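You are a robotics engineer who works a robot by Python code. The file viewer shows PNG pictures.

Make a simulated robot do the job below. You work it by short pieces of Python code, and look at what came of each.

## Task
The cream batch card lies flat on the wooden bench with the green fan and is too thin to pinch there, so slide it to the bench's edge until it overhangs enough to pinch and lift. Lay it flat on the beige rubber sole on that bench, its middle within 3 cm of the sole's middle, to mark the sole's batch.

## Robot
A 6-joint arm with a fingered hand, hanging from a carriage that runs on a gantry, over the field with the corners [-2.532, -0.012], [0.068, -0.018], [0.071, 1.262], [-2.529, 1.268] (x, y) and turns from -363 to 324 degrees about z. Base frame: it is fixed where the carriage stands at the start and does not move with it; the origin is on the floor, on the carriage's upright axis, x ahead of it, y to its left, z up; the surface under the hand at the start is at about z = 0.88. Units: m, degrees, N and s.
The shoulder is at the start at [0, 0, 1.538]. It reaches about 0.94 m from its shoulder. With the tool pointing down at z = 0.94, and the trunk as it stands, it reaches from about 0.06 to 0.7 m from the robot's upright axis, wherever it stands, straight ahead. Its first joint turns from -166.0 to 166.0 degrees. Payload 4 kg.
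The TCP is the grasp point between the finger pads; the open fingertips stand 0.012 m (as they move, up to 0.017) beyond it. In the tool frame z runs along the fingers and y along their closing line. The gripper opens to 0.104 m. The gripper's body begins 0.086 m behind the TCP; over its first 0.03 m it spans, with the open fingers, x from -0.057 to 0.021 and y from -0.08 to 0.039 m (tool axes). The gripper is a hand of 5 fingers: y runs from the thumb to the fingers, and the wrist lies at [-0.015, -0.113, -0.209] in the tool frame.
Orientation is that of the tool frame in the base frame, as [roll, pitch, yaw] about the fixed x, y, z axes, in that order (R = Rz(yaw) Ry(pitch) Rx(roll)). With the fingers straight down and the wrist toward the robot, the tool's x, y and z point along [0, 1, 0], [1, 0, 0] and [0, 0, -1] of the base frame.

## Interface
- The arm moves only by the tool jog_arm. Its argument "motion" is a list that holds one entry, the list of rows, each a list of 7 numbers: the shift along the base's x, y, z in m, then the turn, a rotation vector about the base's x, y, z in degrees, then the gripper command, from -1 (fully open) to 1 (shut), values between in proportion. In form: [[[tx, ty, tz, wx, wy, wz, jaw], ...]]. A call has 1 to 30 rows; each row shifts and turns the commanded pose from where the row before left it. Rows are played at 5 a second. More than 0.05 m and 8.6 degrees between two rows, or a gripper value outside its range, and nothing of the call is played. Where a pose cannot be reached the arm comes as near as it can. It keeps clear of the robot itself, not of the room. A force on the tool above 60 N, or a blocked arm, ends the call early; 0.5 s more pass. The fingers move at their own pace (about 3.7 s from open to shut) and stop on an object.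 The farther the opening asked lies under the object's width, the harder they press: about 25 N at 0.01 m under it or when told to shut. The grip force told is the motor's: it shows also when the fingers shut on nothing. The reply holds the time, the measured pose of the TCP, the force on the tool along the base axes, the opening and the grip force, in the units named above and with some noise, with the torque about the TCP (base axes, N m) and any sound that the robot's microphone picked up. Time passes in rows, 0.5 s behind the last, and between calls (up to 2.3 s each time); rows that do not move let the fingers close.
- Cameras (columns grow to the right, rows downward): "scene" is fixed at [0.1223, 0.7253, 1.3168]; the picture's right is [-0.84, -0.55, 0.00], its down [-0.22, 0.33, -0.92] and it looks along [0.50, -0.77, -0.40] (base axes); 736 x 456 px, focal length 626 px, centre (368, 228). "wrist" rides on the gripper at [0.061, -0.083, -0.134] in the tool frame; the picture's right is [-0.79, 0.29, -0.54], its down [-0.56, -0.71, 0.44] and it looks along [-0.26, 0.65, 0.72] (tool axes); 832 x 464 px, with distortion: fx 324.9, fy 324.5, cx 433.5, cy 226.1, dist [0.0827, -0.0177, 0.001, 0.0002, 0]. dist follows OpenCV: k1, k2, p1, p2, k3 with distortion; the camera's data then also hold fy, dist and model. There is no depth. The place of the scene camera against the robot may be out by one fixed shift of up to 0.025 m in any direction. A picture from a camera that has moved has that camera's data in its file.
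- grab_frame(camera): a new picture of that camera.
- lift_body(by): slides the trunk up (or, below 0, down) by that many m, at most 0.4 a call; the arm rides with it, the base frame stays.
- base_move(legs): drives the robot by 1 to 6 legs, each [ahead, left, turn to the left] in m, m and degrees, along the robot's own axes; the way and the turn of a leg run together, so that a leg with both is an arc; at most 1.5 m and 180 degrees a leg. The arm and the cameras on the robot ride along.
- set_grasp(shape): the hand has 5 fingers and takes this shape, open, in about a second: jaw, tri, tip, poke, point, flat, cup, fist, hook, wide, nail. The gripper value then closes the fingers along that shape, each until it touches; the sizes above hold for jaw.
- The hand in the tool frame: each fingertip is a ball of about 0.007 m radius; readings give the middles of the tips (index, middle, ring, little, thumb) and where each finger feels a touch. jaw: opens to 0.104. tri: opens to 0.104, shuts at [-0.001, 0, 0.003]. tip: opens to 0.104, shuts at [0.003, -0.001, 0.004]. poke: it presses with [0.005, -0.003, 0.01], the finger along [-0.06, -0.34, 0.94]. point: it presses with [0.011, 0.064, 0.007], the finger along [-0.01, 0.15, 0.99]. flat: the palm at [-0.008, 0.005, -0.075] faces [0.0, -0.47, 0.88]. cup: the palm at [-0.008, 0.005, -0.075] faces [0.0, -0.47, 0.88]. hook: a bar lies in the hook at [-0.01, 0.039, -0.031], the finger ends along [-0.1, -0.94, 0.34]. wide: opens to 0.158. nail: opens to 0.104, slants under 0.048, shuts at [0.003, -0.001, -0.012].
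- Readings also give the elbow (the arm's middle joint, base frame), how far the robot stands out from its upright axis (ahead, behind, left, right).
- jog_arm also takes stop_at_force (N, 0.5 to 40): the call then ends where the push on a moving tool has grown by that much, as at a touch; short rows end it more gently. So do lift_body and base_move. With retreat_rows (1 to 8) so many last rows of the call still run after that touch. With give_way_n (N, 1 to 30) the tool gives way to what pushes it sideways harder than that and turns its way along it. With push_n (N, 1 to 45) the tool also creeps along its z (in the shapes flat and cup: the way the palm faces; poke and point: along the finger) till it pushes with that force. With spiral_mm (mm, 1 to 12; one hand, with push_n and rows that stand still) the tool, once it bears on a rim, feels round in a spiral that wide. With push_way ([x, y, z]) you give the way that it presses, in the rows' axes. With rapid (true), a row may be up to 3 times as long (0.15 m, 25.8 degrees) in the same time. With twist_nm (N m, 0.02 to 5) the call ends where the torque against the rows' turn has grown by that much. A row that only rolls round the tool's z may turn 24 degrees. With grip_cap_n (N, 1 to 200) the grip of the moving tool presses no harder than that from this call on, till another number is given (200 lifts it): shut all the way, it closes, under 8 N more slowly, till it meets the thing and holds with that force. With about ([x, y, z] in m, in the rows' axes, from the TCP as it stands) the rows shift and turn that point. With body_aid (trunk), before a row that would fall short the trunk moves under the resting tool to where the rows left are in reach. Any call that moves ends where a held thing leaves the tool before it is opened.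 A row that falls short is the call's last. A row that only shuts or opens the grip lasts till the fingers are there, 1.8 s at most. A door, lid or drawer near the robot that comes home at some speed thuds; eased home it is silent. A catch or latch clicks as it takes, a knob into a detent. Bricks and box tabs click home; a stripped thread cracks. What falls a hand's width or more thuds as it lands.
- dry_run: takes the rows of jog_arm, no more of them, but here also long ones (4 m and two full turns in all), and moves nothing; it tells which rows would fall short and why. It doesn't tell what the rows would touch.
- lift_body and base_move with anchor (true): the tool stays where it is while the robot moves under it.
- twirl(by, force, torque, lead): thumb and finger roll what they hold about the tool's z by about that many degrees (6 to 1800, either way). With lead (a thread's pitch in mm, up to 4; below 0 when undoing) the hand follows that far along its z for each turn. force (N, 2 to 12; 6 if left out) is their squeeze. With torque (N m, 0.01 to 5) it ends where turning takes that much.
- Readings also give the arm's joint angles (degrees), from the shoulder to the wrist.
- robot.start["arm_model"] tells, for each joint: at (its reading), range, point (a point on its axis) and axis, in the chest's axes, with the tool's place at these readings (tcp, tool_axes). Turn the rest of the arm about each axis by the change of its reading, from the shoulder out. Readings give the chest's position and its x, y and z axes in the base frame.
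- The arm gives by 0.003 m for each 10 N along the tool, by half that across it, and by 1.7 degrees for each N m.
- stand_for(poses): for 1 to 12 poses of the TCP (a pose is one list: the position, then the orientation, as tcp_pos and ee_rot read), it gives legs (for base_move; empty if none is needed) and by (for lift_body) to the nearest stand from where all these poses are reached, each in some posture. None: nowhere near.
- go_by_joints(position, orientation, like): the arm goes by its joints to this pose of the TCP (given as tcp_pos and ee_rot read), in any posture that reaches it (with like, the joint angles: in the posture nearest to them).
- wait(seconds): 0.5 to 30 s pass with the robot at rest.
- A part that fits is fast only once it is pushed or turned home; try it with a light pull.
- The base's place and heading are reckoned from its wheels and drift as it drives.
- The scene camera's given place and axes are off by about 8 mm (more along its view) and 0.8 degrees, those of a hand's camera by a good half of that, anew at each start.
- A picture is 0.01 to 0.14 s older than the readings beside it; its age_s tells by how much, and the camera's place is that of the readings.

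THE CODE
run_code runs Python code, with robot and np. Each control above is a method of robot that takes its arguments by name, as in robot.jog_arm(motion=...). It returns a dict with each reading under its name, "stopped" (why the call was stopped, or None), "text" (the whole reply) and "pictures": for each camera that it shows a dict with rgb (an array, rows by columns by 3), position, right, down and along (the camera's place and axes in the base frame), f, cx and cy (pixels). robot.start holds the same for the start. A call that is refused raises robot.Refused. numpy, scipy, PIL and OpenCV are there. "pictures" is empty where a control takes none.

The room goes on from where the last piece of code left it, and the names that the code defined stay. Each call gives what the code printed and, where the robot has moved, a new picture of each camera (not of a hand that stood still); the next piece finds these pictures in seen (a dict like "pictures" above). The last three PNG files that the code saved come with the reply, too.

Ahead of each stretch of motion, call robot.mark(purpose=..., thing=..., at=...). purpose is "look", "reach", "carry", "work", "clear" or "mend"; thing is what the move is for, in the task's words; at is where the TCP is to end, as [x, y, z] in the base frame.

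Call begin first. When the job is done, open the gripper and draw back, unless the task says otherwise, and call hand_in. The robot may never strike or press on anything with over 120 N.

Request:
begin()

```text
The code runs in /workdir/runs/start0.
time: 0.0
tcp_pos: [0.4803, 0.2751, 1.0777]
ee_rot: [-180.0, 0.1, 90.1]
contact_force: [0.0, -0.3, -0.6]
moment: [0.03, -0.02, 0.03]
opening: 0.1036
grip_force: 0.1
shape: jaw
fingertips: [[0.0109, 0.0581, 0.0028], [-0.0105, 0.0581, 0.0034], [-0.031, 0.0585, 0.0001], [-0.0545, 0.0549, -0.0179], [0.0002, -0.059, 0.0026]]
joint angles: [-45.4, 25.7, 0.0, 89.2, 83.7, -64.5, -44.0]
elbow: [0.1388, 0.1376, 1.2134]
trunk travel left (down, up): [-0.488, 0.11]
robot x, y, heading: [-0.0003, 0.0021, -0.1]
stands out: [0.556, 0.1, 0.373, 0.1]
chest position: [0.0004, -0.0005, 1.5378]
chest axes: [[1.0, 0.0, 0.0], [0.0, 1.0, 0.0], [0.0, 0.0, 1.0]]
at 0 s; pictures: scene, wrist
```

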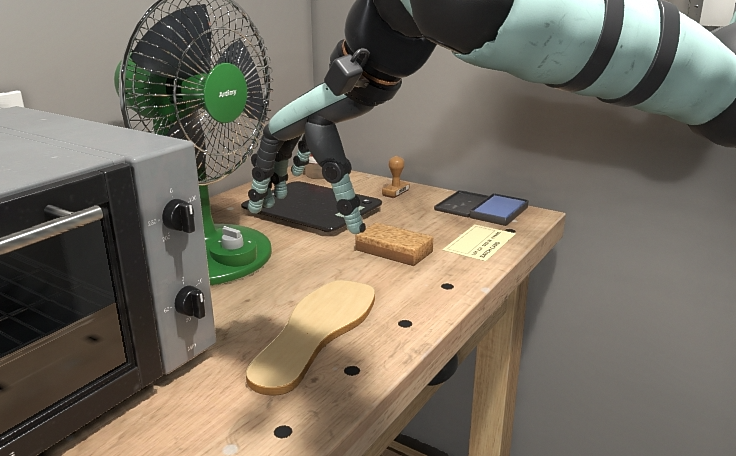

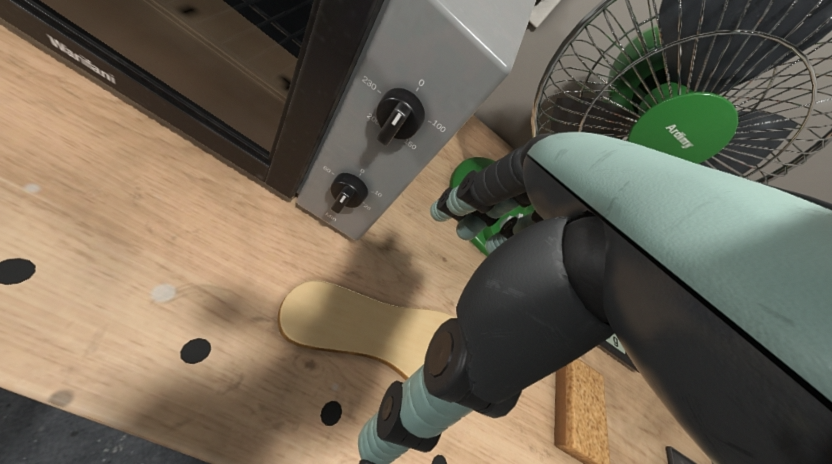

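```python
import json, cv2
from PIL import Image
s=robot.start
for k,v in s.items():
    if k not in('pictures','text'): print(k,v)
for c,p in s['pictures'].items():
    print(c,{k:v for k,v in p.items() if k!='rgb'})
im=Image.fromarray(s['pictures']['scene']['rgb'])
im.save('s0.png')
im.crop((400,170,600,310)).resize((1200,840),Image.BICUBIC).save('s0c.png')
im.crop((220,250,480,456)).resize((1300,1030),Image.BICUBIC).save('s0d.png')
```

```text
stopped None
time 0.0
tcp_pos [0.4803, 0.2751, 1.0777]
ee_rot [-180.0, 0.1, 90.1]
contact_force [0.0, -0.3, -0.6]
moment [0.03, -0.02, 0.03]
opening 0.1036
grip_force 0.1
shape jaw
fingertips [[0.0109, 0.0581, 0.0028], [-0.0105, 0.0581, 0.0034], [-0.031, 0.0585, 0.0001], [-0.0545, 0.0549, -0.0179], [0.0002, -0.059, 0.0026]]
joint angles [-45.4, 25.7, 0.0, 89.2, 83.7, -64.5, -44.0]
elbow [0.1388, 0.1376, 1.2134]
trunk travel left (down, up) [-0.488, 0.11]
robot x, y, heading [-0.0003, 0.0021, -0.1]
stands out [0.556, 0.1, 0.373, 0.1]
chest position [0.0004, -0.0005, 1.5378]
chest axes [[1.0, 0.0, 0.0], [0.0, 1.0, 0.0], [0.0, 0.0, 1.0]]
arm_model {'at': [-45.42, 25.67, 0.0, 89.24, 83.66, -64.46, -43.97], 'range': [[-164.0, 164.0], [-66.0, 124.0], [0.0, 0.0], [2.0, 147.0], [-84.0, 84.0], [-115.0, 115.0], [-172.0, 172.0]], 'point': [[0.0, 0.0, 0.1028], [0.0, 0.0, 0.0], [0.0343, 0.0348, -0.1016], [0.138, 0.1401, -0.3225], [0.3057, 0.3102, -0.253], [0.3665, 0.2613, -0.2493], [0.4087, 0.2613, -0.3052]], 'axis': [[0.0, 0.0, -1.0], [0.7123, -0.7019, 0.0], [0.0, 0.0, 0.0], [0.7123, -0.7019, 0.0], [0.2956, 0.3, -0.907], [-0.554, -0.7196, -0.4186], [0.6023, 0.0006, -0.7983]], 'slides': [False, False, False, False, False, False, False], 'tcp': [0.4801, 0.2764, -0.4585], 'tool_axes': [[-0.0004, 1.0, 0.0005], [1.0, 0.0004, 0.0006], [0.0006, 0.0005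, -1.0]]}
scene {'position': array([0.1223, 0.7253, 1.3168]), 'right': array([-0.8375, -0.5465,  0.    ]), 'down': array([-0.2177,  0.3337, -0.9172]), 'along': array([ 0.5012, -0.7681, -0.3984]), 'f': 626.4, 'cx': 368.0, 'cy': 228.0, 'age_s': 0.121}
wrist {'position': array([0.3973, 0.3385, 1.2129]), 'right': array([ 0.29  , -0.7897,  0.5406]), 'down': array([-0.7064, -0.5577, -0.4358]), 'along': array([ 0.6457, -0.2555, -0.7196]), 'f': 324.9, 'cx': 433.5, 'cy': 226.1, 'fy': 324.5, 'dist': array([ 0.0827, -0.0177,  0.001 ,  0.0002,  0.    ]), 'model': 'radial', 'age_s': 0.116}
at 0 s; pictures: s0.png, s0c.png, s0d.png
```

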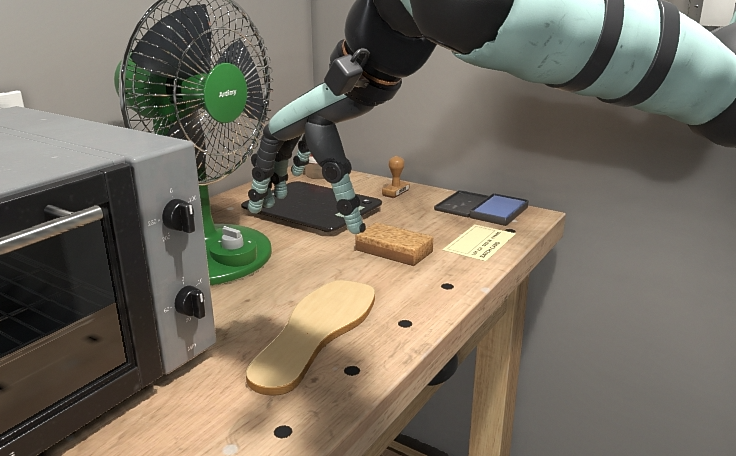

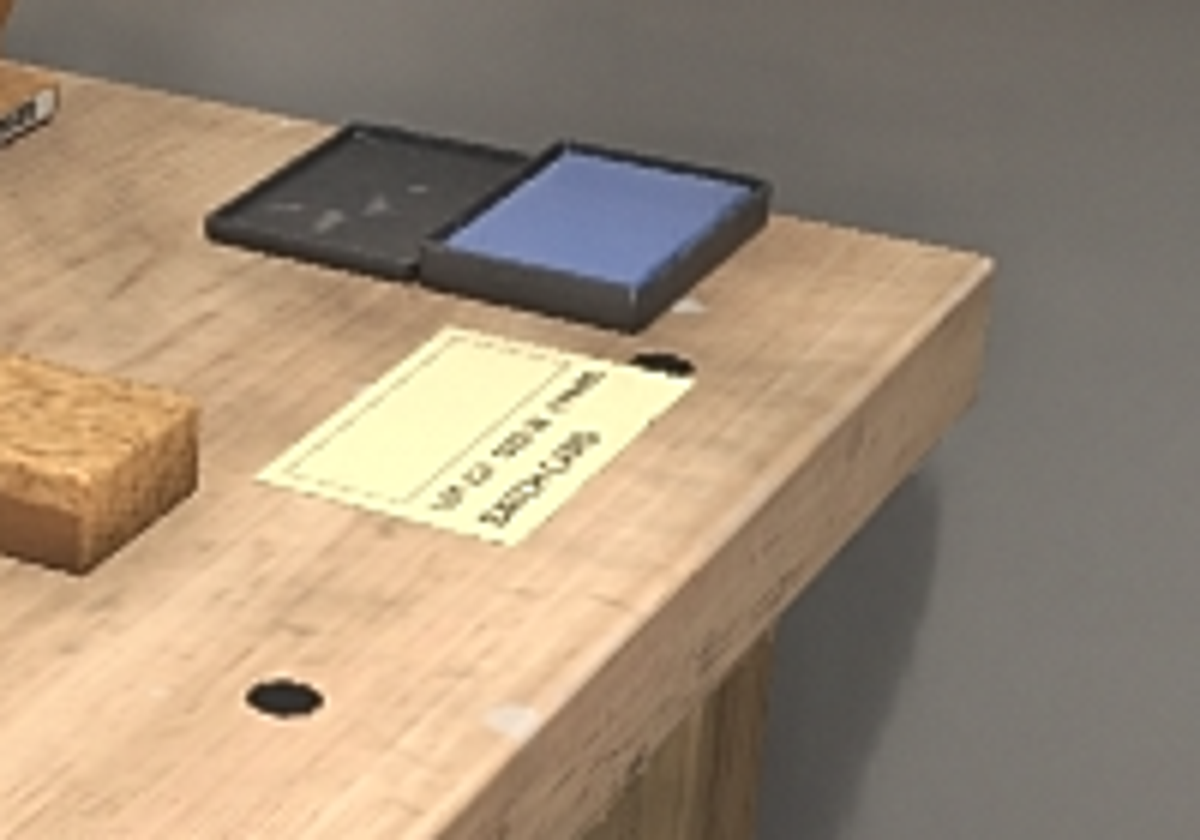

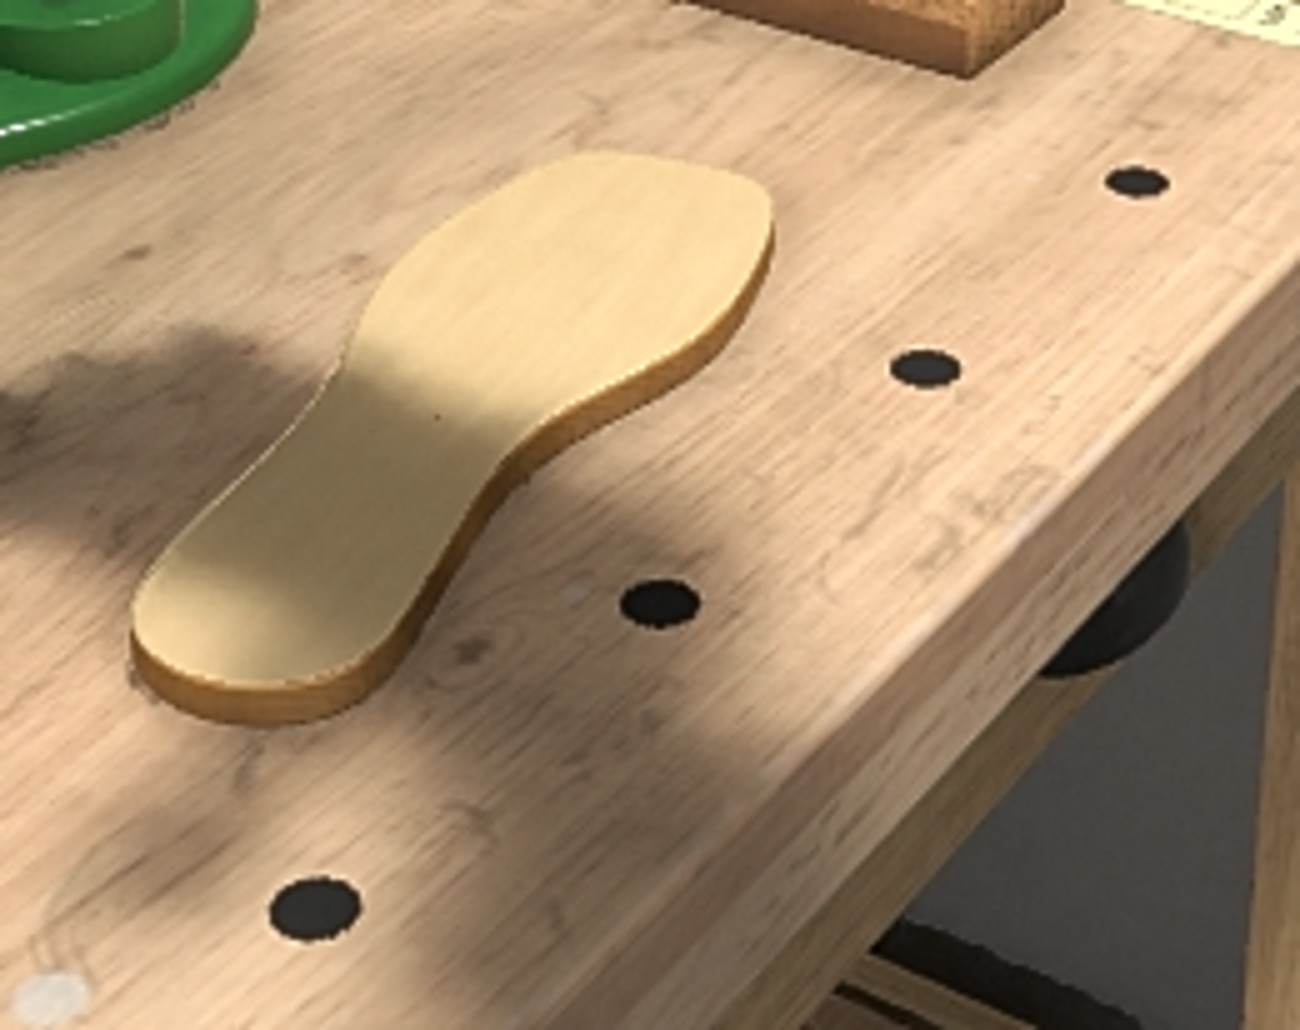

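```python
from scipy.spatial.transform import Rotation as Rot
np.set_printoptions(precision=4,suppress=True)
def ray(p,u,v):
    if 'dist' in p and p['dist'] is not None:
        K=np.array([[p['f'],0,p['cx']],[0,p.get('fy',p['f']),p['cy']],[0,0,1.]])
        x,y=cv2.undistortPoints(np.array([[[u,v]]],float),K,np.array(p['dist'],float))[0,0]
    else:
        x,y=(u-p['cx'])/p['f'],(v-p['cy'])/p['f']
    d=x*np.array(p['right'])+y*np.array(p['down'])+np.array(p['along'])
    return d/np.linalg.norm(d)
def onz(p,u,v,z):
    d=ray(p,u,v);o=np.array(p['position']);return o+d*(z-o[2])/d[2]
def proj(p,X):
    X=np.atleast_2d(X)-np.array(p['position'])
    c=np.stack([X@p['right'],X@p['down'],X@p['along']],1)
    K=np.array([[p['f'],0,p['cx']],[0,p.get('fy',p['f']),p['cy']],[0,0,1.]])
    d=np.array(p.get('dist',np.zeros(5)),float)
    return cv2.projectPoints(c,np.zeros(3),np.zeros(3),K,d)[0][:,0]
def tri(obs):
    A=np.zeros((3,3));b=np.zeros(3)
    for p,u,v in obs:
        d=ray(p,u,v);M=np.eye(3)-np.outer(d,d);A+=M;b+=M@p['position']
    X=np.linalg.solve(A,b)
    return X,[np.linalg.norm(np.cross(X-p['position'],ray(p,u,v))) for p,u,v in obs]
S0=s['pictures']['scene'];W0=s['pictures']['wrist']
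card=[(400+x/6,170+y/6) for x,y in[(256,478),(447,326),(697,379),(512,546)]]
for c in card: print('card',c,onz(S0,*c,0.88))
for c in [(400+990/6,170+262/6),(400+440/6,170+835/6),(220+1300/5,250+262/5),(220+770/5,250+780/5)]: print('edge',onz(S0,*c,.88))
hs=[(283,431.5),(352,370.5),(405,323.7),(447.3,286.3),(510.3,231)]
for c in hs: print('hole',onz(S0,*c,.88))
hw=[(14,271),(195.5,351),(331,413),(438,462)]
for c in hw: print('holeW',onz(W0,*c,.88))
for c in [(0,389),(130,428),(250,463)]: print('edgeW',onz(W0,*c,.88))
print(tri([(S0,283,431.5),(W0,195.5,351)]),tri([(S0,352,370.5),(W0,331,413)]),tri([(S0,230.5,449.5),(W0,163,293)]))
for c in [(250,690),(690,160),(135,610),(775,215),(520,445),(335,375)]: print('sole',onz(S0,220+c[0]/5,250+c[1]/5,.89))
for c in [(80,575),(198,480),(635,333),(420,285),(770,215)]: print('cork,pad',onz(S0,400+c[0]/6,170+c[1]/6,.88))
Image.fromarray(W0['rgb']).resize((1664,928),Image.BICUBIC).save('w0.png')
```

```text
card (442.6666666666667, 249.66666666666669) [ 0.5223 -0.1092  0.88  ]
card (474.5, 224.33333333333334) [ 0.5225 -0.2338  0.88  ]
card (516.1666666666666, 233.16666666666666) [ 0.4465 -0.2373  0.88  ]
card (485.3333333333333, 261.0) [ 0.4478 -0.1086  0.88  ]
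edge [ 0.4033 -0.3714  0.88  ]
edge [0.4028 0.0356 0.88  ]
edge [0.4026 0.014  0.88  ]
edge [0.4082 0.2756 0.88  ]
hole [0.4636 0.358  0.88  ]
hole [0.4627 0.2373 0.88  ]
hole [0.4617 0.1175 0.88  ]
hole [ 0.4608 -0.0027  0.88  ]
hole [ 0.4584 -0.2405  0.88  ]
holeW [0.4466 0.483  0.88  ]
holeW [0.4456 0.3631 0.88  ]
holeW [0.4454 0.2426 0.88  ]
holeW [0.448  0.1237 0.88  ]
edgeW [0.3902 0.4344 0.88  ]
edgeW [0.3933 0.3639 0.88  ]
edgeW [0.3977 0.2831 0.88  ]
(array([0.4488, 0.3656, 0.892 ]), [np.float64(0.005852314040151332), np.float64(0.005852314040151295)]) (array([0.4474, 0.2501, 0.8946]), [np.float64(0.005265756038604216), np.float64(0.0052657560386041346)]) (array([0.4748, 0.4107, 0.8904]), [np.float64(0.006015158772722098), np.float64(0.006015158772722038)])
sole [0.5113 0.3223 0.89  ]
sole [0.5655 0.0722 0.89  ]
sole [0.5517 0.3149 0.89  ]
sole [0.5281 0.0858 0.89  ]
sole [0.5191 0.2151 0.89  ]
sole [0.577  0.2153 0.89  ]
cork,pad [ 0.5337 -0.0327  0.88  ]
cork,pad [ 0.5348 -0.0995  0.88  ]
cork,pad [ 0.4739 -0.2592  0.88  ]
cork,pad [ 0.5425 -0.2585  0.88  ]
cork,pad [ 0.4739 -0.3726  0.88  ]
at 0 s; pictures: w0.png
```

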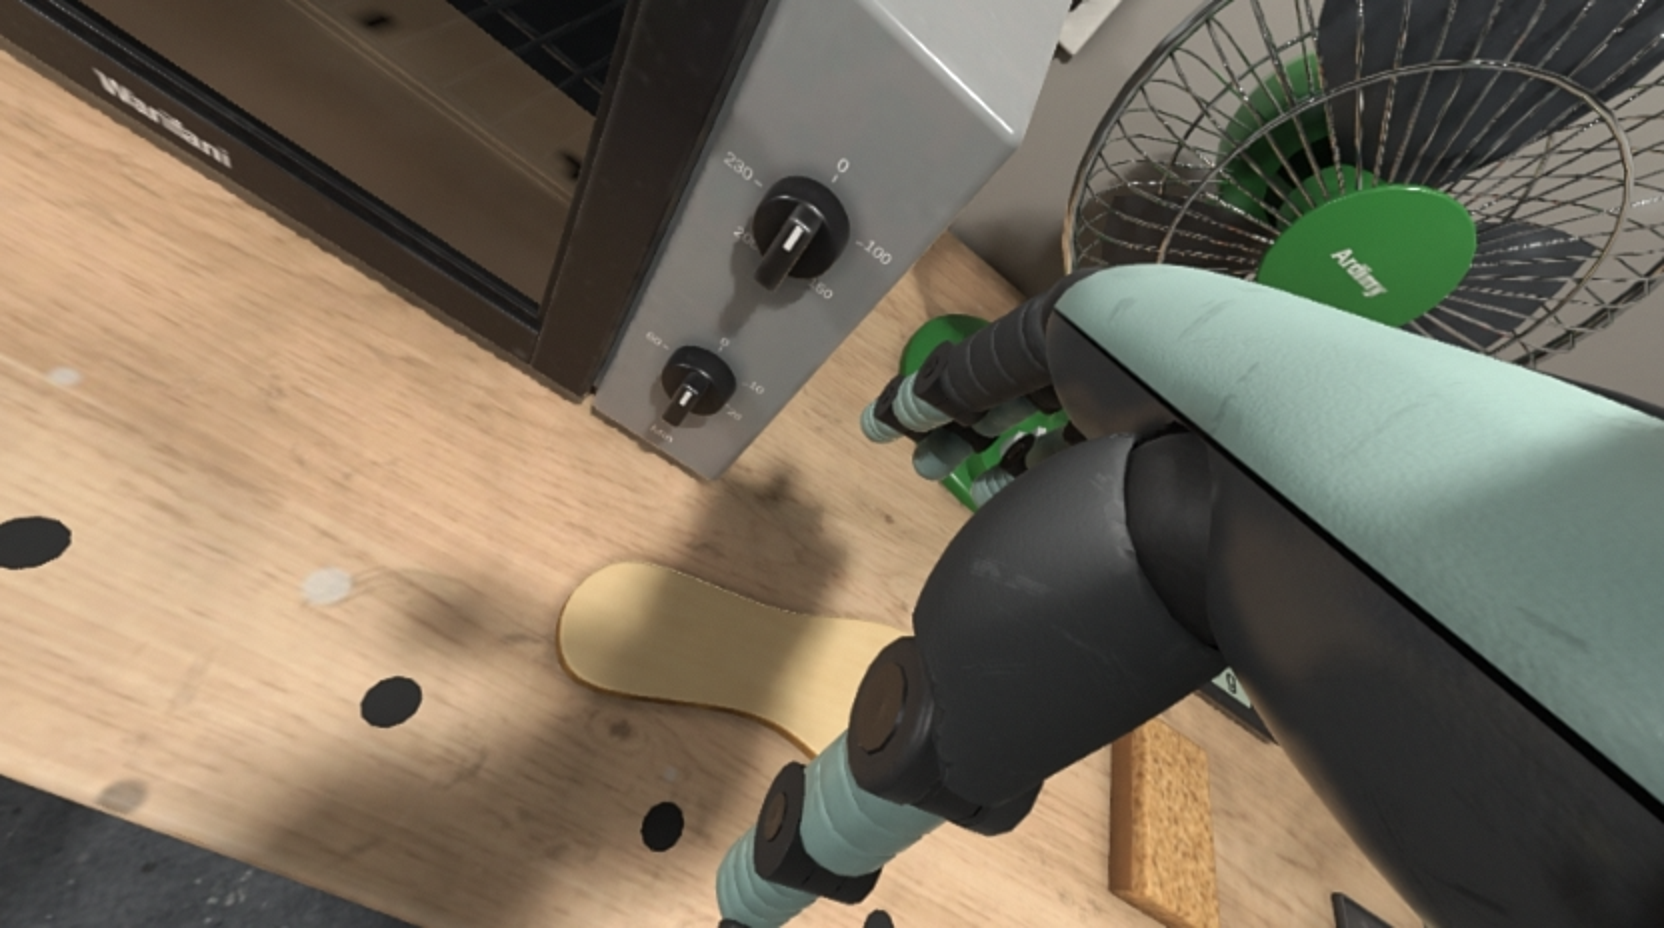

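```python
from scipy.optimize import least_squares
am=s['arm_model']
def fk(q):
    R=np.eye(3);t=np.zeros(3);pts=[]
    for i in range(7):
        a=np.array(am['axis'][i]);p=np.array(am['point'][i])
        pts.append(R@p+t)
        if np.linalg.norm(a)<.5: continue
        Ri=Rot.from_rotvec(a/np.linalg.norm(a)*np.radians(q[i]-am['at'][i])).as_matrix()
        t=t+R@(p-Ri@p);R=R@Ri
    return R@np.array(am['tcp'])+t,R@np.array(am['tool_axes']).T,np.array(pts)
idx=[0,1,3,4,5,6]
lo=np.array([am['range'][i][0] for i in idx]);hi=np.array([am['range'][i][1] for i in idx])
def ik(P,R,chest,q0):
    def f(x):
        q=np.zeros(7);q[idx]=x;p,r,_=fk(q)
        return np.r_[(p+chest-P)*5,Rot.from_matrix(r@R.T).as_rotvec()]
    r=least_squares(f,np.clip(np.array(q0)[idx],lo+.01,hi-.01),bounds=(lo,hi))
    q=np.zeros(7);q[idx]=r.x
    return q,np.linalg.norm(r.fun)
def Rt(th,yaw=0):
    t=np.radians(th)
    R=np.array([[0,1,0],[np.sin(t),0,np.cos(t)],[np.cos(t),0,-np.sin(t)]]).T
    return Rot.from_euler('z',yaw,degrees=True).as_matrix()@R
def eul(R): return list(Rot.from_matrix(R).as_euler('xyz',degrees=True))
FT=np.array([0,0.058,0.003])
keys=[(np.array([.47,-.168,.95])-Rt(70)@FT,70),(np.array([.47,-.168,.887])-Rt(70)@FT,70),(np.array([.40,-.168,.887])-Rt(50)@FT,50),(np.array([.372,-.168,.88]),20),(np.array([.372,-.168,.88]),10),(np.array([.372,-.168,.96]),25),(np.array([.5,.2,.97]),30),(np.array([.5,.2,.92]),30),(np.array([.42,.2,.96]),30)]
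print(robot.stand_for(poses=[[*map(float,p),*map(float,eul(Rt(t)))] for p,t in keys]))
for chest in [(0,0,1.538),(0,0,1.40),(-.1,0,1.35),(-.15,0,1.30),(-.2,0,1.25)]:
    print(chest);q=am['at']
    for p,t in keys:
        q,e=ik(p,Rt(t),np.array(chest),q);print('  ',p,t,q.round(0),round(e,3),'elbow',(fk(q)[2][3]+chest).round(2))
```

```text
{'stopped': None, 'text': 'legs: [[-0.0728, -0.0143, 0.0]]\nby: -0.2', 'legs': [[-0.0728, -0.0143, 0.0]], 'by': -0.2, 'pictures': {}}
(0, 0, 1.538)
   [ 0.4145 -0.168   0.933 ] 70 [ 49.  -6.   0.  90. -46. -29.  -5.] 0.0 elbow [-0.    0.    1.16]
   [ 0.4145 -0.168   0.87  ] 70 [ 48.  -3.   0.  74. -41. -20. -15.] 0.0 elbow [ 0.01 -0.01  1.16]
   [ 0.3536 -0.168   0.852 ] 50 [ 73.   2.   0.  41. -69.   3. -44.] 0.0 elbow [ 0.02 -0.05  1.16]
   [ 0.372 -0.168  0.88 ] 20 [ 71.   9.   0.  21. -81.  22. -60.] 0.291 elbow [ 0.03 -0.09  1.17]
   [ 0.372 -0.168  0.88 ] 10 [ 69.   7.   0.  23. -82.  27. -59.] 0.43 elbow [ 0.03 -0.08  1.17]
   [ 0.372 -0.168  0.96 ] 25 [ 73.   3.   0.  41. -84.  20. -46.] 0.048 elbow [ 0.02 -0.06  1.16]
   [0.5  0.2  0.97] 30 [-47.   9.   0.  45.  56.  29.  29.] 0.0 elbow [0.07 0.07 1.17]
   [0.5  0.2  0.92] 30 [-46.  18.   0.  22.  59.  36.  41.] 0.082 elbow [0.11 0.11 1.19]
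   [0.42 0.2  0.96] 30 [-62.   4.   0.  47.  72.  23.  37.] 0.0 elbow [0.03 0.06 1.17]
(0, 0, 1.4)
   [ 0.4145 -0.168   0.933 ] 70 [  20.   10.    0.  119.   84. -103. -100.] 0.347 elbow [ 0.1  -0.04  1.04]
   [ 0.4145 -0.168   0.87  ] 70 [  18.   11.    0.  112.   84. -101. -100.] 0.512 elbow [ 0.1  -0.03  1.04]
   [ 0.3536 -0.168   0.852 ] 50 [  30.    4.    0.  119.   84. -115. -113.] 0.805 elbow [ 0.06 -0.03  1.03]
   [ 0.372 -0.168  0.88 ] 20 [  29.    4.    0.  130.   84. -115. -109.] 1.196 elbow [ 0.06 -0.03  1.03]
   [ 0.372 -0.168  0.88 ] 10 [  28.    4.    0.  133.   84. -115. -108.] 1.349 elbow [ 0.06 -0.03  1.03]
   [ 0.372 -0.168  0.96 ] 25 [  28.    5.    0.  139.   84. -115. -103.] 0.933 elbow [ 0.06 -0.03  1.03]
   [0.5  0.2  0.97] 30 [-45.  -3.   0.  92.  45.   8.   1.] 0.0 elbow [0.01 0.01 1.02]
   [0.5  0.2  0.92] 30 [-46.  -1.   0.  79.  47.  15.   9.] 0.0 elbow [0.02 0.02 1.02]
   [0.42 0.2  0.96] 30 [-61. -10.   0.  96.  61.   9.   4.] 0.0 elbow [-0.01 -0.03  1.02]
(-0.1, 0, 1.35)
   [ 0.4145 -0.168   0.933 ] 70 [ 39.  11.   0. 108. -59. -52.  29.] 0.0 elbow [-0.02 -0.07  0.99]
   [ 0.4145 -0.168   0.87  ] 70 [ 37.   6.   0. 100. -46. -45.  14.] 0.0 elbow [-0.04 -0.05  0.98]
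   [ 0.3536 -0.168   0.852 ] 50 [ 50.  -7.   0.  98. -50. -14.   1.] 0.0 elbow [-0.1   0.01  0.97]
   [ 0.372 -0.168  0.88 ] 20 [ 50.  -1.   0.  72. -57.  28. -16.] 0.0 elbow [-0.08 -0.02  0.97]
   [ 0.372 -0.168  0.88 ] 10 [ 51.   8.   0.  49. -72.  44. -36.] 0.0 elbow [-0.04 -0.07  0.98]
   [ 0.372 -0.168  0.96 ] 25 [ 49.  -7.   0.  99. -49.  11.   2.] 0.0 elbow [-0.1   0.01  0.97]
   [0.5  0.2  0.97] 30 [-33.   8.   0.  87.  33.   2.  -3.] 0.0 elbow [-0.02  0.05  0.98]
   [0.5  0.2  0.92] 30 [-33.   9.   0.  77.  33.  10.   2.] 0.0 elbow [-0.02  0.05  0.98]
   [0.42 0.2  0.96] 30 [-42.  -2.   0.  97.  42.   3.  -4.] 0.0 elbow [-0.08  0.02  0.97]
(-0.15, 0, 1.3)
   [ 0.4145 -0.168   0.933 ] 70 [ 12.  31.   0. 104.  84. -96. -93.] 0.269 elbow [ 0.07 -0.05  1.  ]
   [ 0.4145 -0.168   0.87  ] 70 [ 11.  29.   0.  99.  84. -93. -92.] 0.426 elbow [ 0.06 -0.04  0.99]
   [ 0.3536 -0.168   0.852 ] 50 [ 13.  19.   0. 117.  84. -96. -93.] 0.67 elbow [ 0.   -0.03  0.96]
   [ 0.372 -0.168  0.88 ] 20 [  9.  18.   0. 128.  84. -90. -87.] 1.063 elbow [-0.   -0.02  0.95]
   [ 0.372 -0.168  0.88 ] 10 [  7.  17.   0. 131.  84. -85. -84.] 1.211 elbow [-0.01 -0.02  0.95]
   [ 0.372 -0.168  0.96 ] 25 [ 11.  21.   0. 132.  84. -94. -89.] 0.806 elbow [ 0.02 -0.03  0.96]
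   [0.5  0.2  0.97] 30 [-29.  15.   0.  87.  29.  -4.  -6.] 0.0 elbow [-0.03  0.07  0.95]
   [0.5  0.2  0.92] 30 [-29.  15.   0.  78.  29.   4.  -1.] 0.0 elbow [-0.03  0.06  0.95]
   [0.42 0.2  0.96] 30 [-36.   5.   0.  99.  36.  -4.  -8.] 0.0 elbow [-0.09  0.04  0.93]
(-0.2, 0, 1.25)
   [ 0.4145 -0.168   0.933 ] 70 [ 11.  40.   0.  97.  84. -95. -92.] 0.248 elbow [ 0.06 -0.05  0.98]
   [ 0.4145 -0.168   0.87  ] 70 [  9.  37.   0.  94.  84. -92. -91.] 0.396 elbow [ 0.05 -0.04  0.97]
   [ 0.3536 -0.168   0.852 ] 50 [ 11.  25.   0. 113.  84. -94. -91.] 0.608 elbow [-0.01 -0.04  0.93]
   [ 0.372 -0.168  0.88 ] 20 [  7.  24.   0. 124.  84. -87. -86.] 1.003 elbow [-0.01 -0.02  0.92]
   [ 0.372 -0.168  0.88 ] 10 [  6.  23.   0. 128.  84. -84. -83.] 1.149 elbow [-0.02 -0.02  0.92]
   [ 0.372 -0.168  0.96 ] 25 [  9.  28.   0. 128.  84. -91. -87.] 0.756 elbow [ 0.01 -0.03  0.94]
   [0.5  0.2  0.97] 30 [-26.  23.   0.  84.  26.  -8.  -7.] 0.0 elbow [-0.04  0.08  0.92]
   [0.5  0.2  0.92] 30 [-26.  22.   0.  76.  25.  -1.  -4.] 0.0 elbow [-0.04  0.08  0.92]
   [0.42 0.2  0.96] 30 [-31.  12.   0.  98.  32. -11. -11.] 0.0 elbow [-0.1   0.06  0.89]
at 0 s; pictures: scene, wrist
```

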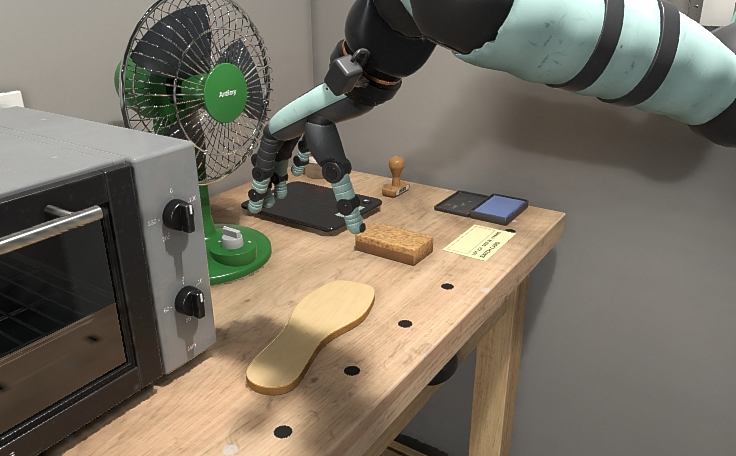

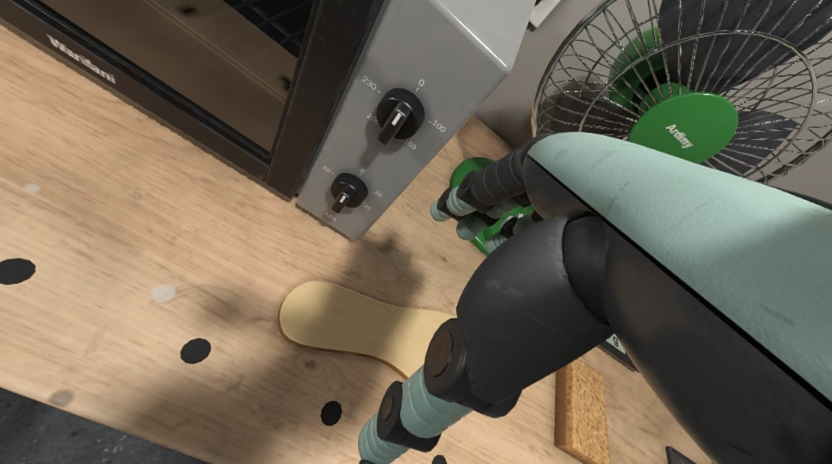

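```python
def margin(q): return np.minimum(q[idx]-lo,hi-q[idx]).min()
for bx in(-.07,-.1,-.13):
  for cz in(1.37,1.35,1.33):
    chest=np.array([bx,0,cz]);q=np.array([39,11,0,108,-59,-52,29.]);out=[]
    for p,t in keys:
        q,e=ik(p,Rt(t),chest,q);out.append(round(margin(q)) if e<1e-3 else -1)
    print(bx,cz,out)
chest=np.array([-.1,0,1.538]);q=np.array(am['at'])
for a in np.linspace(0,1,11):
    p=np.array([.38,.275,1.078])*(1-a)+a*np.array([.405,-.168,1.11]);q,e=ik(p,Rt(90-20*a),chest,q);print(p,q.round(0),round(e,3))
```

```text
-0.07 1.37 [24, 37, 29, 18, -1, 28, 48, 47, 37]
-0.07 1.35 [19, 33, 28, 21, 7, 29, 48, 48, 38]
-0.07 1.33 [13, 30, 27, 23, 14, 30, 48, 48, 38]
-0.1 1.37 [30, 41, 35, 24, -1, 34, 51, 50, 42]
-0.1 1.35 [25, 38, 34, 27, 12, 35, 51, 51, 42]
-0.1 1.33 [20, 35, 33, 30, 20, 35, 51, 51, 42]
-0.13 1.37 [36, 46, 40, 29, -1, 39, 54, 52, 46]
-0.13 1.35 [31, 43, 39, 32, 15, 40, 54, 53, 46]
-0.13 1.33 [26, 40, 38, 35, 24, 40, 54, 53, 46]
[0.38  0.275 1.078] [-45.  25.   0.  89.  83. -64. -44.] 0.0
[0.3825 0.2307 1.0812] [-41.  21.   0.  97.  82. -65. -47.] 0.0
[0.385  0.1864 1.0844] [-37.  16.   0. 103.  78. -66. -48.] 0.0
[0.3875 0.1421 1.0876] [-31.  12.   0. 109.  69. -68. -44.] 0.0
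[0.39   0.0978 1.0908] [-23.   7.   0. 113.  53. -69. -34.] 0.0
[0.3925 0.0535 1.094 ] [-12.   2.   0. 117.  27. -70. -17.] 0.0
[0.395  0.0092 1.0972] [  2.  -0.   0. 118.  -4. -68.   2.] 0.0
[ 0.3975 -0.0351  1.1004] [ 15.   1.   0. 117. -28. -65.  16.] 0.0
[ 0.4    -0.0794  1.1036] [ 25.   3.   0. 115. -43. -61.  23.] 0.0
[ 0.4025 -0.1237  1.1068] [ 33.   6.   0. 112. -52. -56.  27.] 0.0
[ 0.405 -0.168  1.11 ] [ 39.   9.   0. 108. -58. -51.  27.] 0.0
at 0 s; pictures: none, as the robot has not moved
```

```python
from scipy.spatial.transform import Slerp
last=s
def pose(r=None):
    r=r or last
    return np.array(r['tcp_pos']),Rot.from_euler('xyz',r['ee_rot'],degrees=True).as_matrix()
def tips(r=None):
    r=r or last;p,R=pose(r);return p+np.array(r['fingertips'])@R.T
def rows_of(path,start=None):
    p,R=start or pose();rows=[]
    for P,Q,j in path:
        rows.append([*map(float,P-p),*map(float,Rot.from_matrix(Q@R.T).as_rotvec(degrees=True)),float(j)]);p,R=P,Q
    return rows
def line(P,Q,n,j,start=None,pt=np.zeros(3),ease=True):
    p,R=start or pose();sl=Slerp([0,1],Rot.from_matrix([R,Q]));a=p+R@pt;out=[]
    for k in range(1,n+1):
        u=k/n
        if ease:u=u*u*(3-2*u)
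        Rk=sl(u).as_matrix();out.append((a*(1-u)+np.array(P)*u-Rk@pt,Rk,j))
    return out
def jog(rows,**k):
    global last
    last=robot.jog_arm(motion=[rows],**k);print(last['text']);return last
robot.mark(purpose='reach',thing='cream batch card',at=[0.413,-0.168,0.918])
last=robot.base_move(legs=[[-0.1,0,0]]);print(last['text'])
W1=robot.grab_frame(camera='wrist')['pictures']['wrist'];S1=robot.grab_frame(camera='scene')['pictures']['scene'];r1=last
rows=rows_of(line([.466,-.168,1.125],Rt(70),16,-1,pt=FT))
d=robot.dry_run(motion=[rows]);print(d['text'])
```

```text
time: 1.0
tcp_pos: [0.3775, 0.2761, 1.08]
ee_rot: [-180.0, 0.1, 90.1]
contact_force: [-0.6, -0.1, -0.2]
moment: [-0.04, -0.09, 0.0]
opening: 0.1036
grip_force: 0.1
shape: jaw
fingertips: [[0.0109, 0.0581, 0.0028], [-0.0105, 0.0581, 0.0034], [-0.031, 0.0585, 0.0001], [-0.0545, 0.0549, -0.0179], [0.0002, -0.059, 0.0026]]
joint angles: [-45.5, 25.6, 0.0, 89.3, 83.6, -64.4, -43.9]
elbow: [0.0362, 0.1378, 1.2136]
trunk travel left (down, up): [-0.488, 0.11]
robot x, y, heading: [-0.1029, -0.0, 0.1]
stands out: [0.554, 0.101, 0.373, 0.1]
chest position: [-0.1036, 0.0005, 1.5382]
chest axes: [[1.0, 0.0, -0.0017], [0.0, 1.0, 0.0], [0.0017, 0.0, 1.0]]
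every row is in reach
fingertips at the last pose, as now bent (base frame): [[0.466, -0.157, 1.124], [0.468, -0.178, 1.124], [0.466, -0.199, 1.127], [0.456, -0.223, 1.143], [0.356, -0.167, 1.085]]
at 1 s; pictures: scene, wrist
```

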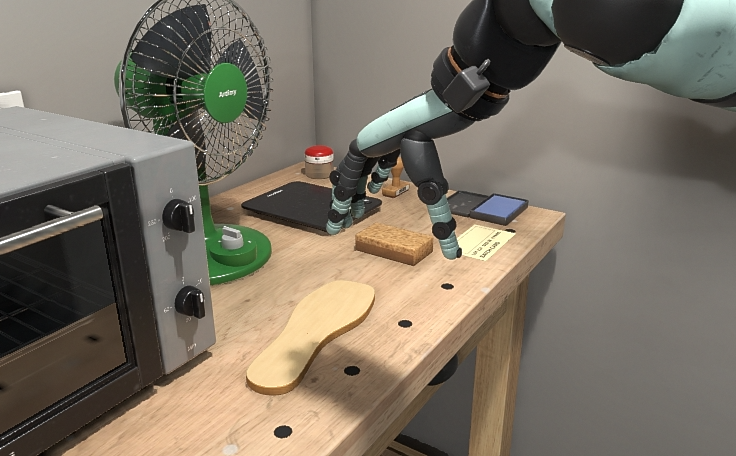

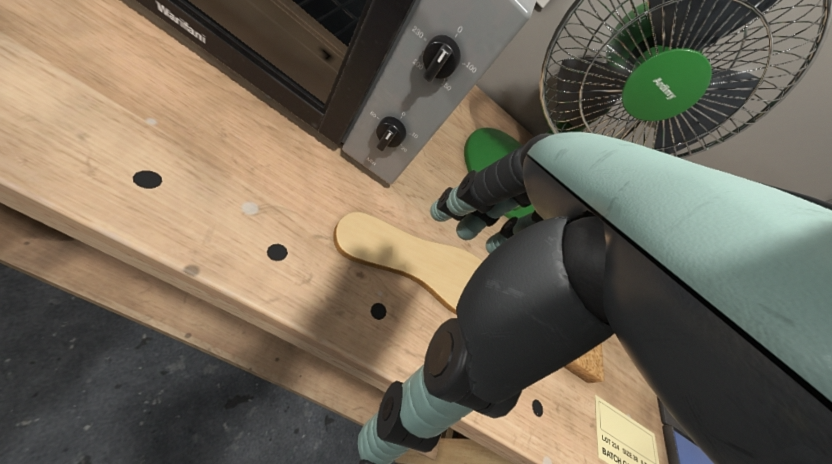

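```python
for c in [(147,179.5),(277,252),(378.5,311),(537.5,408)]: print('hole',onz(W1,*c,.88))
for c in [(596,396),(655,433)]: print('card',onz(W1,*c,.88))
print(tri([(W0,195.5,351),(W1,277,252)]),tri([(W0,331,413),(W1,378.5,311)]))
rows=rows_of(line([.466,-.166,1.125],Rt(70),16,-1,pt=FT))
jog(rows);r2=last
W2=robot.grab_frame(camera='wrist')['pictures']['wrist'];S2=robot.grab_frame(camera='scene')['pictures']['scene']
Image.fromarray(W2['rgb']).resize((1664,928),Image.BICUBIC).save('w2.png')
```

```text
hole [0.4419 0.4823 0.88  ]
hole [0.4423 0.3623 0.88  ]
hole [0.4422 0.2413 0.88  ]
hole [ 0.4421 -0.0019  0.88  ]
card [ 0.5044 -0.1131  0.88  ]
card [ 0.508  -0.2431  0.88  ]
(array([0.4472, 0.3635, 0.8693]), [np.float64(0.000387256882528499), np.float64(0.00038725688252820036)]) (array([0.4469, 0.2389, 0.8695]), [np.float64(0.0006120950286572596), np.float64(0.0006120950286571883)])
time: 4.7
tcp_pos: [0.4091, -0.1667, 1.1068]
ee_rot: [159.9, -0.1, 90.1]
contact_force: [0.2, -0.7, 0.0]
moment: [0.0, 0.0, -0.05]
opening: 0.1036
grip_force: 0.1
shape: jaw
fingertips: [[0.0109, 0.0581, 0.0028], [-0.0105, 0.0581, 0.0034], [-0.031, 0.0585, 0.0001], [-0.0545, 0.0549, -0.0179], [0.0002, -0.059, 0.0026]]
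joint angles: [38.3, 9.4, 0.0, 106.3, -55.8, -50.8, 25.4]
elbow: [-0.026, -0.0636, 1.1734]
joints allow a turn about the tool's z of: [20.0, -30.0]
trunk travel left (down, up): [-0.488, 0.11]
robot x, y, heading: [-0.1029, -0.0, 0.1]
stands out: [0.581, 0.099, 0.099, 0.266]
chest position: [-0.1013, -0.0004, 1.5377]
chest axes: [[1.0, 0.0, 0.0001], [0.0, 1.0, -0.0001], [-0.0001, 0.0001, 1.0]]
at 5 s; pictures: scene, wrist, w2.png
```

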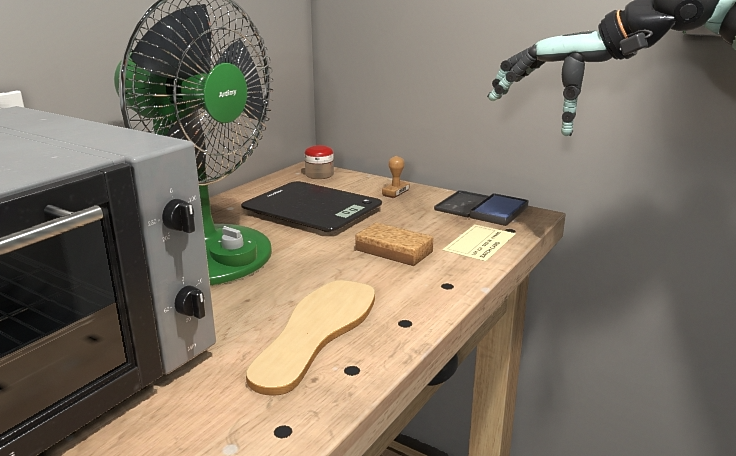

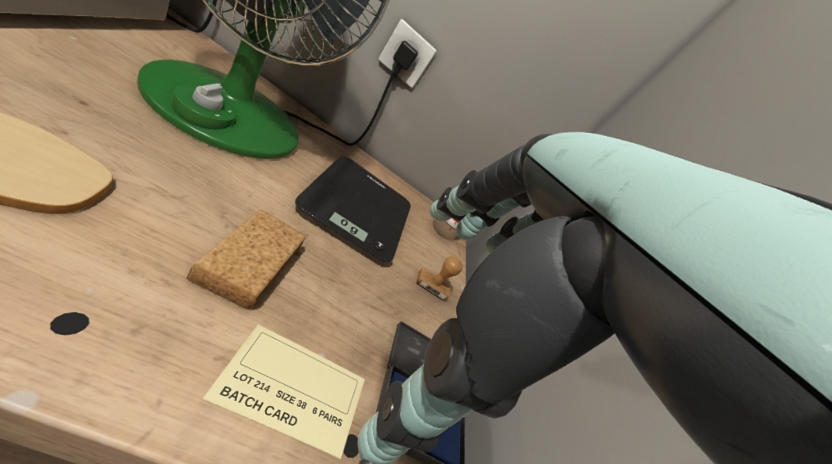

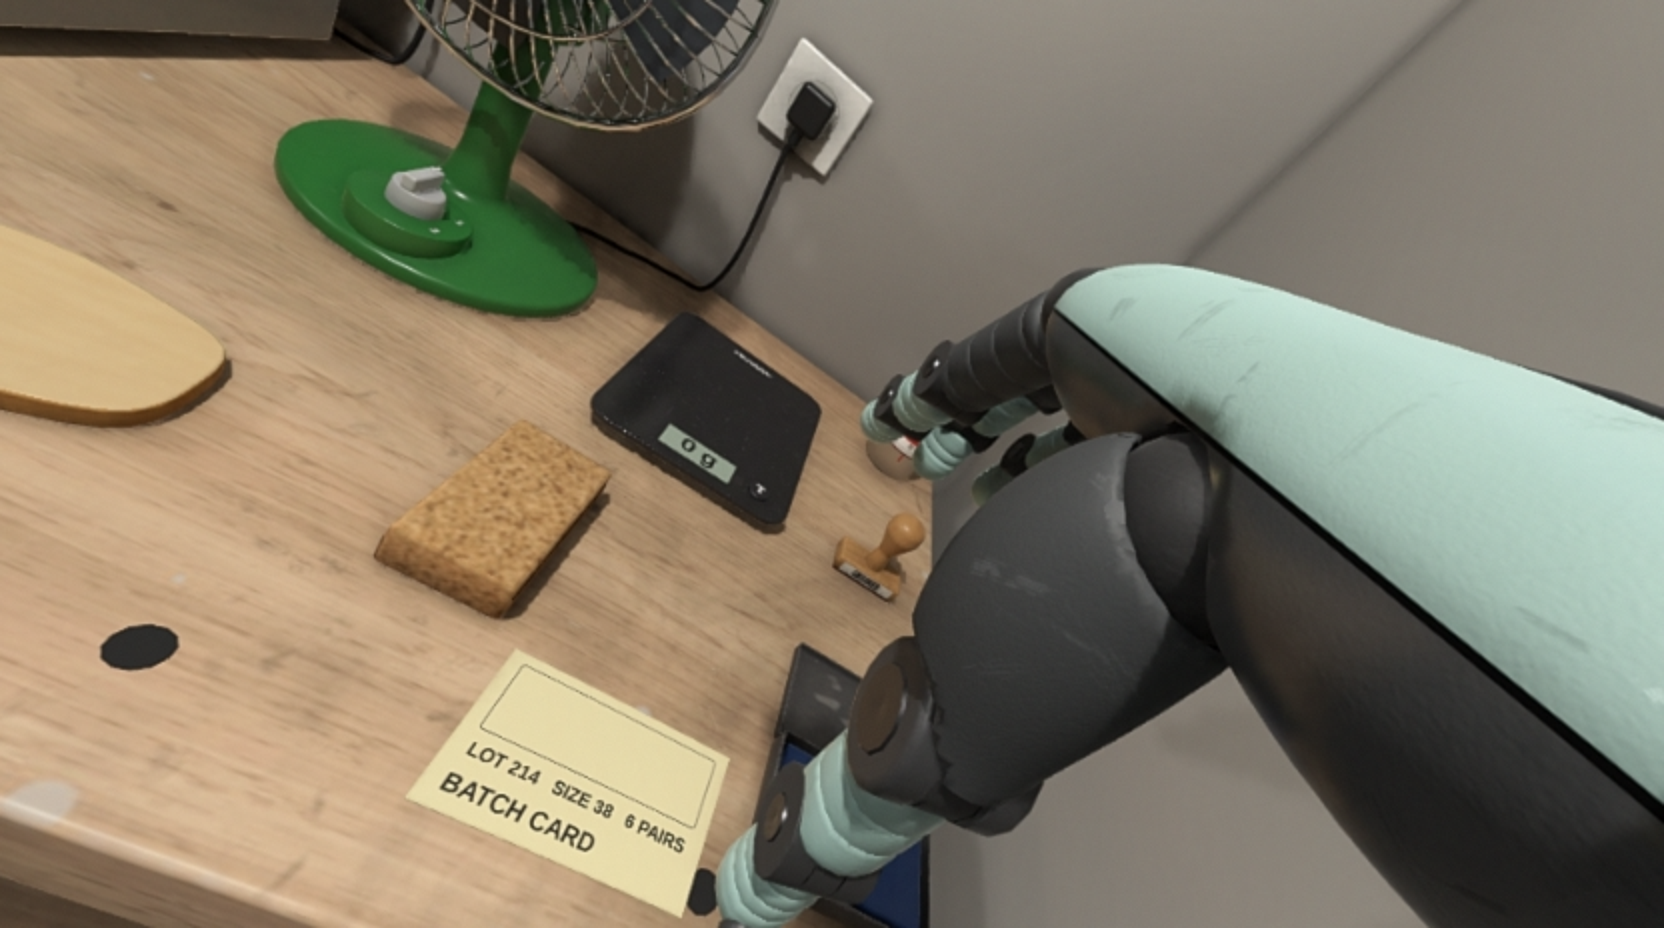

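```python
cw=[(258,325),(364.7,379),(341,458.3),(203.3,398.5)]
for c in cw: print('card',onz(W2,*c,.88))
print('hole',onz(W2,69.5,323.3,.88),'edge',onz(W2,0,403,.88),onz(W2,150,450,.88))
print(tri([(W1,596,396),(W2,*cw[0])]),tri([(W1,537.5,408),(W2,69.5,323.3)]))
print('tips in wrist',proj(W2,tips(r2)))
print('tips in scene',proj(S2,tips(r2)),proj(S1,tips(r1)),proj(S0,tips(s)))
def blob(p,u,v,w=24):
    g=cv2.cvtColor(p['rgb'],cv2.COLOR_RGB2GRAY);x0,y0=max(0,int(u)-w),max(0,int(v)-w)
    a=g[y0:int(v)+w,x0:int(u)+w].astype(float);t=(np.median(a)+a[int(v)-y0,int(u)-x0])/2
    n,l,st,c=cv2.connectedComponentsWithStats((a<t).astype(np.uint8));return tuple(c[l[int(v)-y0,int(u)-x0]]+[x0,y0])
def adj(p,d):
    M=np.array([p['right'],p['down'],p['along']]).T;q=dict(p);q['position']=p['position']+M@d[:3]
    M=M@Rot.from_rotvec(d[3:]).as_matrix();q['right'],q['down'],q['along']=M.T;return q
obs=[]
def add(n,p,uv,b=False): obs.append((n,p,np.array(blob(p,*uv) if b else uv,float)))
for n,c in zip(['h1','h2','h3','h4'],hs): add(n,S2,c,True)
add('h1',W0,(195.5,351),1);add('h2',W0,(331,413),1);add('h1',W1,(277,252),1);add('h2',W1,(378.5,311),1);add('h4',W1,(537.5,408),1);add('h4',W2,(69.5,323.3),1)
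add('sp',S2,(230,449));add('sp',W0,(163,293));add('sp',W1,(250,208))
for i in range(4): add('c%d'%i,S2,np.array(card[i])-.5);add('c%d'%i,W2,np.array(cw[i])-.4)
add('c0',W1,(596,396));add('c1',W1,(655,433))
known=[(W2,tips(r2)[0],(441,210)),(S2,tips(r2)[4],(567.5,130.5)),(S2,tips(r2)[0],(492.5,95)),(S1,tips(r1)[4],(452,251)),(S0,tips(s)[4],(355,226))]
def bundle(z0=.88,sz=.005):
    names=sorted({o[0] for o in obs})
    x0=np.r_[np.zeros(12),z0,np.concatenate([onz(*[(o[1],*o[2]) for o in obs if o[0]==n][-1],z0)[:2] for n in names])]
    def f(x):
        r=[x[:3]/.003,x[3:6]/.006,x[6:9]/.015,x[9:12]/.012,[(x[12]-z0)/sz]]
        for n,p,uv in obs:
            i=13+2*names.index(n);r.append((proj(adj(p,x[:6] if 'dist' in p else x[6:12]),np.r_[x[i:i+2],x[12]])[0]-uv)/.7)
        for p,X,uv in known: r.append((proj(adj(p,x[:6] if 'dist' in p else x[6:12]),X)[0]-uv)/2.)
        return np.concatenate(r)
    r=least_squares(f,x0,diff_step=None,x_scale=.01);x=r.x
    print('rms',np.sqrt((r.fun**2).mean()),'max',abs(r.fun).max(),'\nw',x[:6],'\ns',x[6:12],'z',x[12])
    return x[:6],x[6:12],x[12],{n:x[13+2*i:15+2*i] for i,n in enumerate(names)}
dw,ds,zb,P=bundle();print(P)
for c in [(400+990/6,170+262/6),(400+440/6,170+835/6),(220+1300/5,250+262/5),(220+770/5,250+780/5)]: print('edge',onz(adj(S0,ds),c[0]-.5,c[1]-.5,zb))
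print(onz(adj(W2,dw),0,403,zb),onz(adj(W2,dw),150,450,zb))
Image.fromarray(W2['rgb']).crop((0,300,400,464)).resize((1600,656),Image.BICUBIC).save('w2.png')
```

```text
card [ 0.5073 -0.1068  0.88  ]
card [ 0.5079 -0.2334  0.88  ]
card [ 0.4323 -0.2334  0.88  ]
card [ 0.4327 -0.1062  0.88  ]
hole [0.4452 0.0008 0.88  ] edge [ 0.3916 -0.0128  0.88  ] [ 0.3941 -0.098   0.88  ]
(array([ 0.5023, -0.1067,  0.8854]), [np.float64(0.0010957564985639287), np.float64(0.001095756498563793)]) (array([ 0.4425, -0.0001,  0.8824]), [np.float64(0.0013696529699694499), np.float64(0.0013696529699694646)])
tips in wrist [[444.7039 209.2448]
 [470.3873 228.9199]
 [497.9607 244.0135]
 [545.9139 257.8338]
 [384.8954 430.3488]]
tips in scene [[499.9148  98.1012]
 [505.2041  96.    ]
 [510.9186  91.6443]
 [523.4253  79.5639]
 [573.1586 133.6147]] [[343.6544 233.6878]
 [356.3869 226.6714]
 [367.6007 216.6126]
 [383.3399 193.2844]
 [462.3312 259.3951]] [[262.2369 213.1221]
 [276.0024 207.1929]
 [288.0764 198.3517]
 [303.6442 177.0841]
 [363.3132 234.7674]]
rms 0.8297543173172601 max 2.380214166251047 
w [ 0.0044  0.0018 -0.0011  0.0143 -0.014   0.0032] 
s [ 0.008   0.0084 -0.0095  0.0009  0.0005 -0.0087] z 0.8793799232431625
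{'c0': array([ 0.509 , -0.1038]), 'c1': array([ 0.5115, -0.2304]), 'c2': array([ 0.4351, -0.2319]), 'c3': array([ 0.4343, -0.1038]), 'h1': array([0.4462, 0.3656]), 'h2': array([0.4468, 0.2442]), 'h3': array([0.4465, 0.1245]), 'h4': array([0.4456, 0.0045]), 'sp': array([0.4722, 0.4124])}
edge [ 0.3925 -0.3708  0.8794]
edge [0.3889 0.0414 0.8794]
edge [0.3889 0.0196 0.8794]
edge [0.3925 0.2824 0.8794]
[ 0.3913 -0.0105  0.8794] [ 0.3949 -0.0967  0.8794]
at 5 s; pictures: w2.png
```

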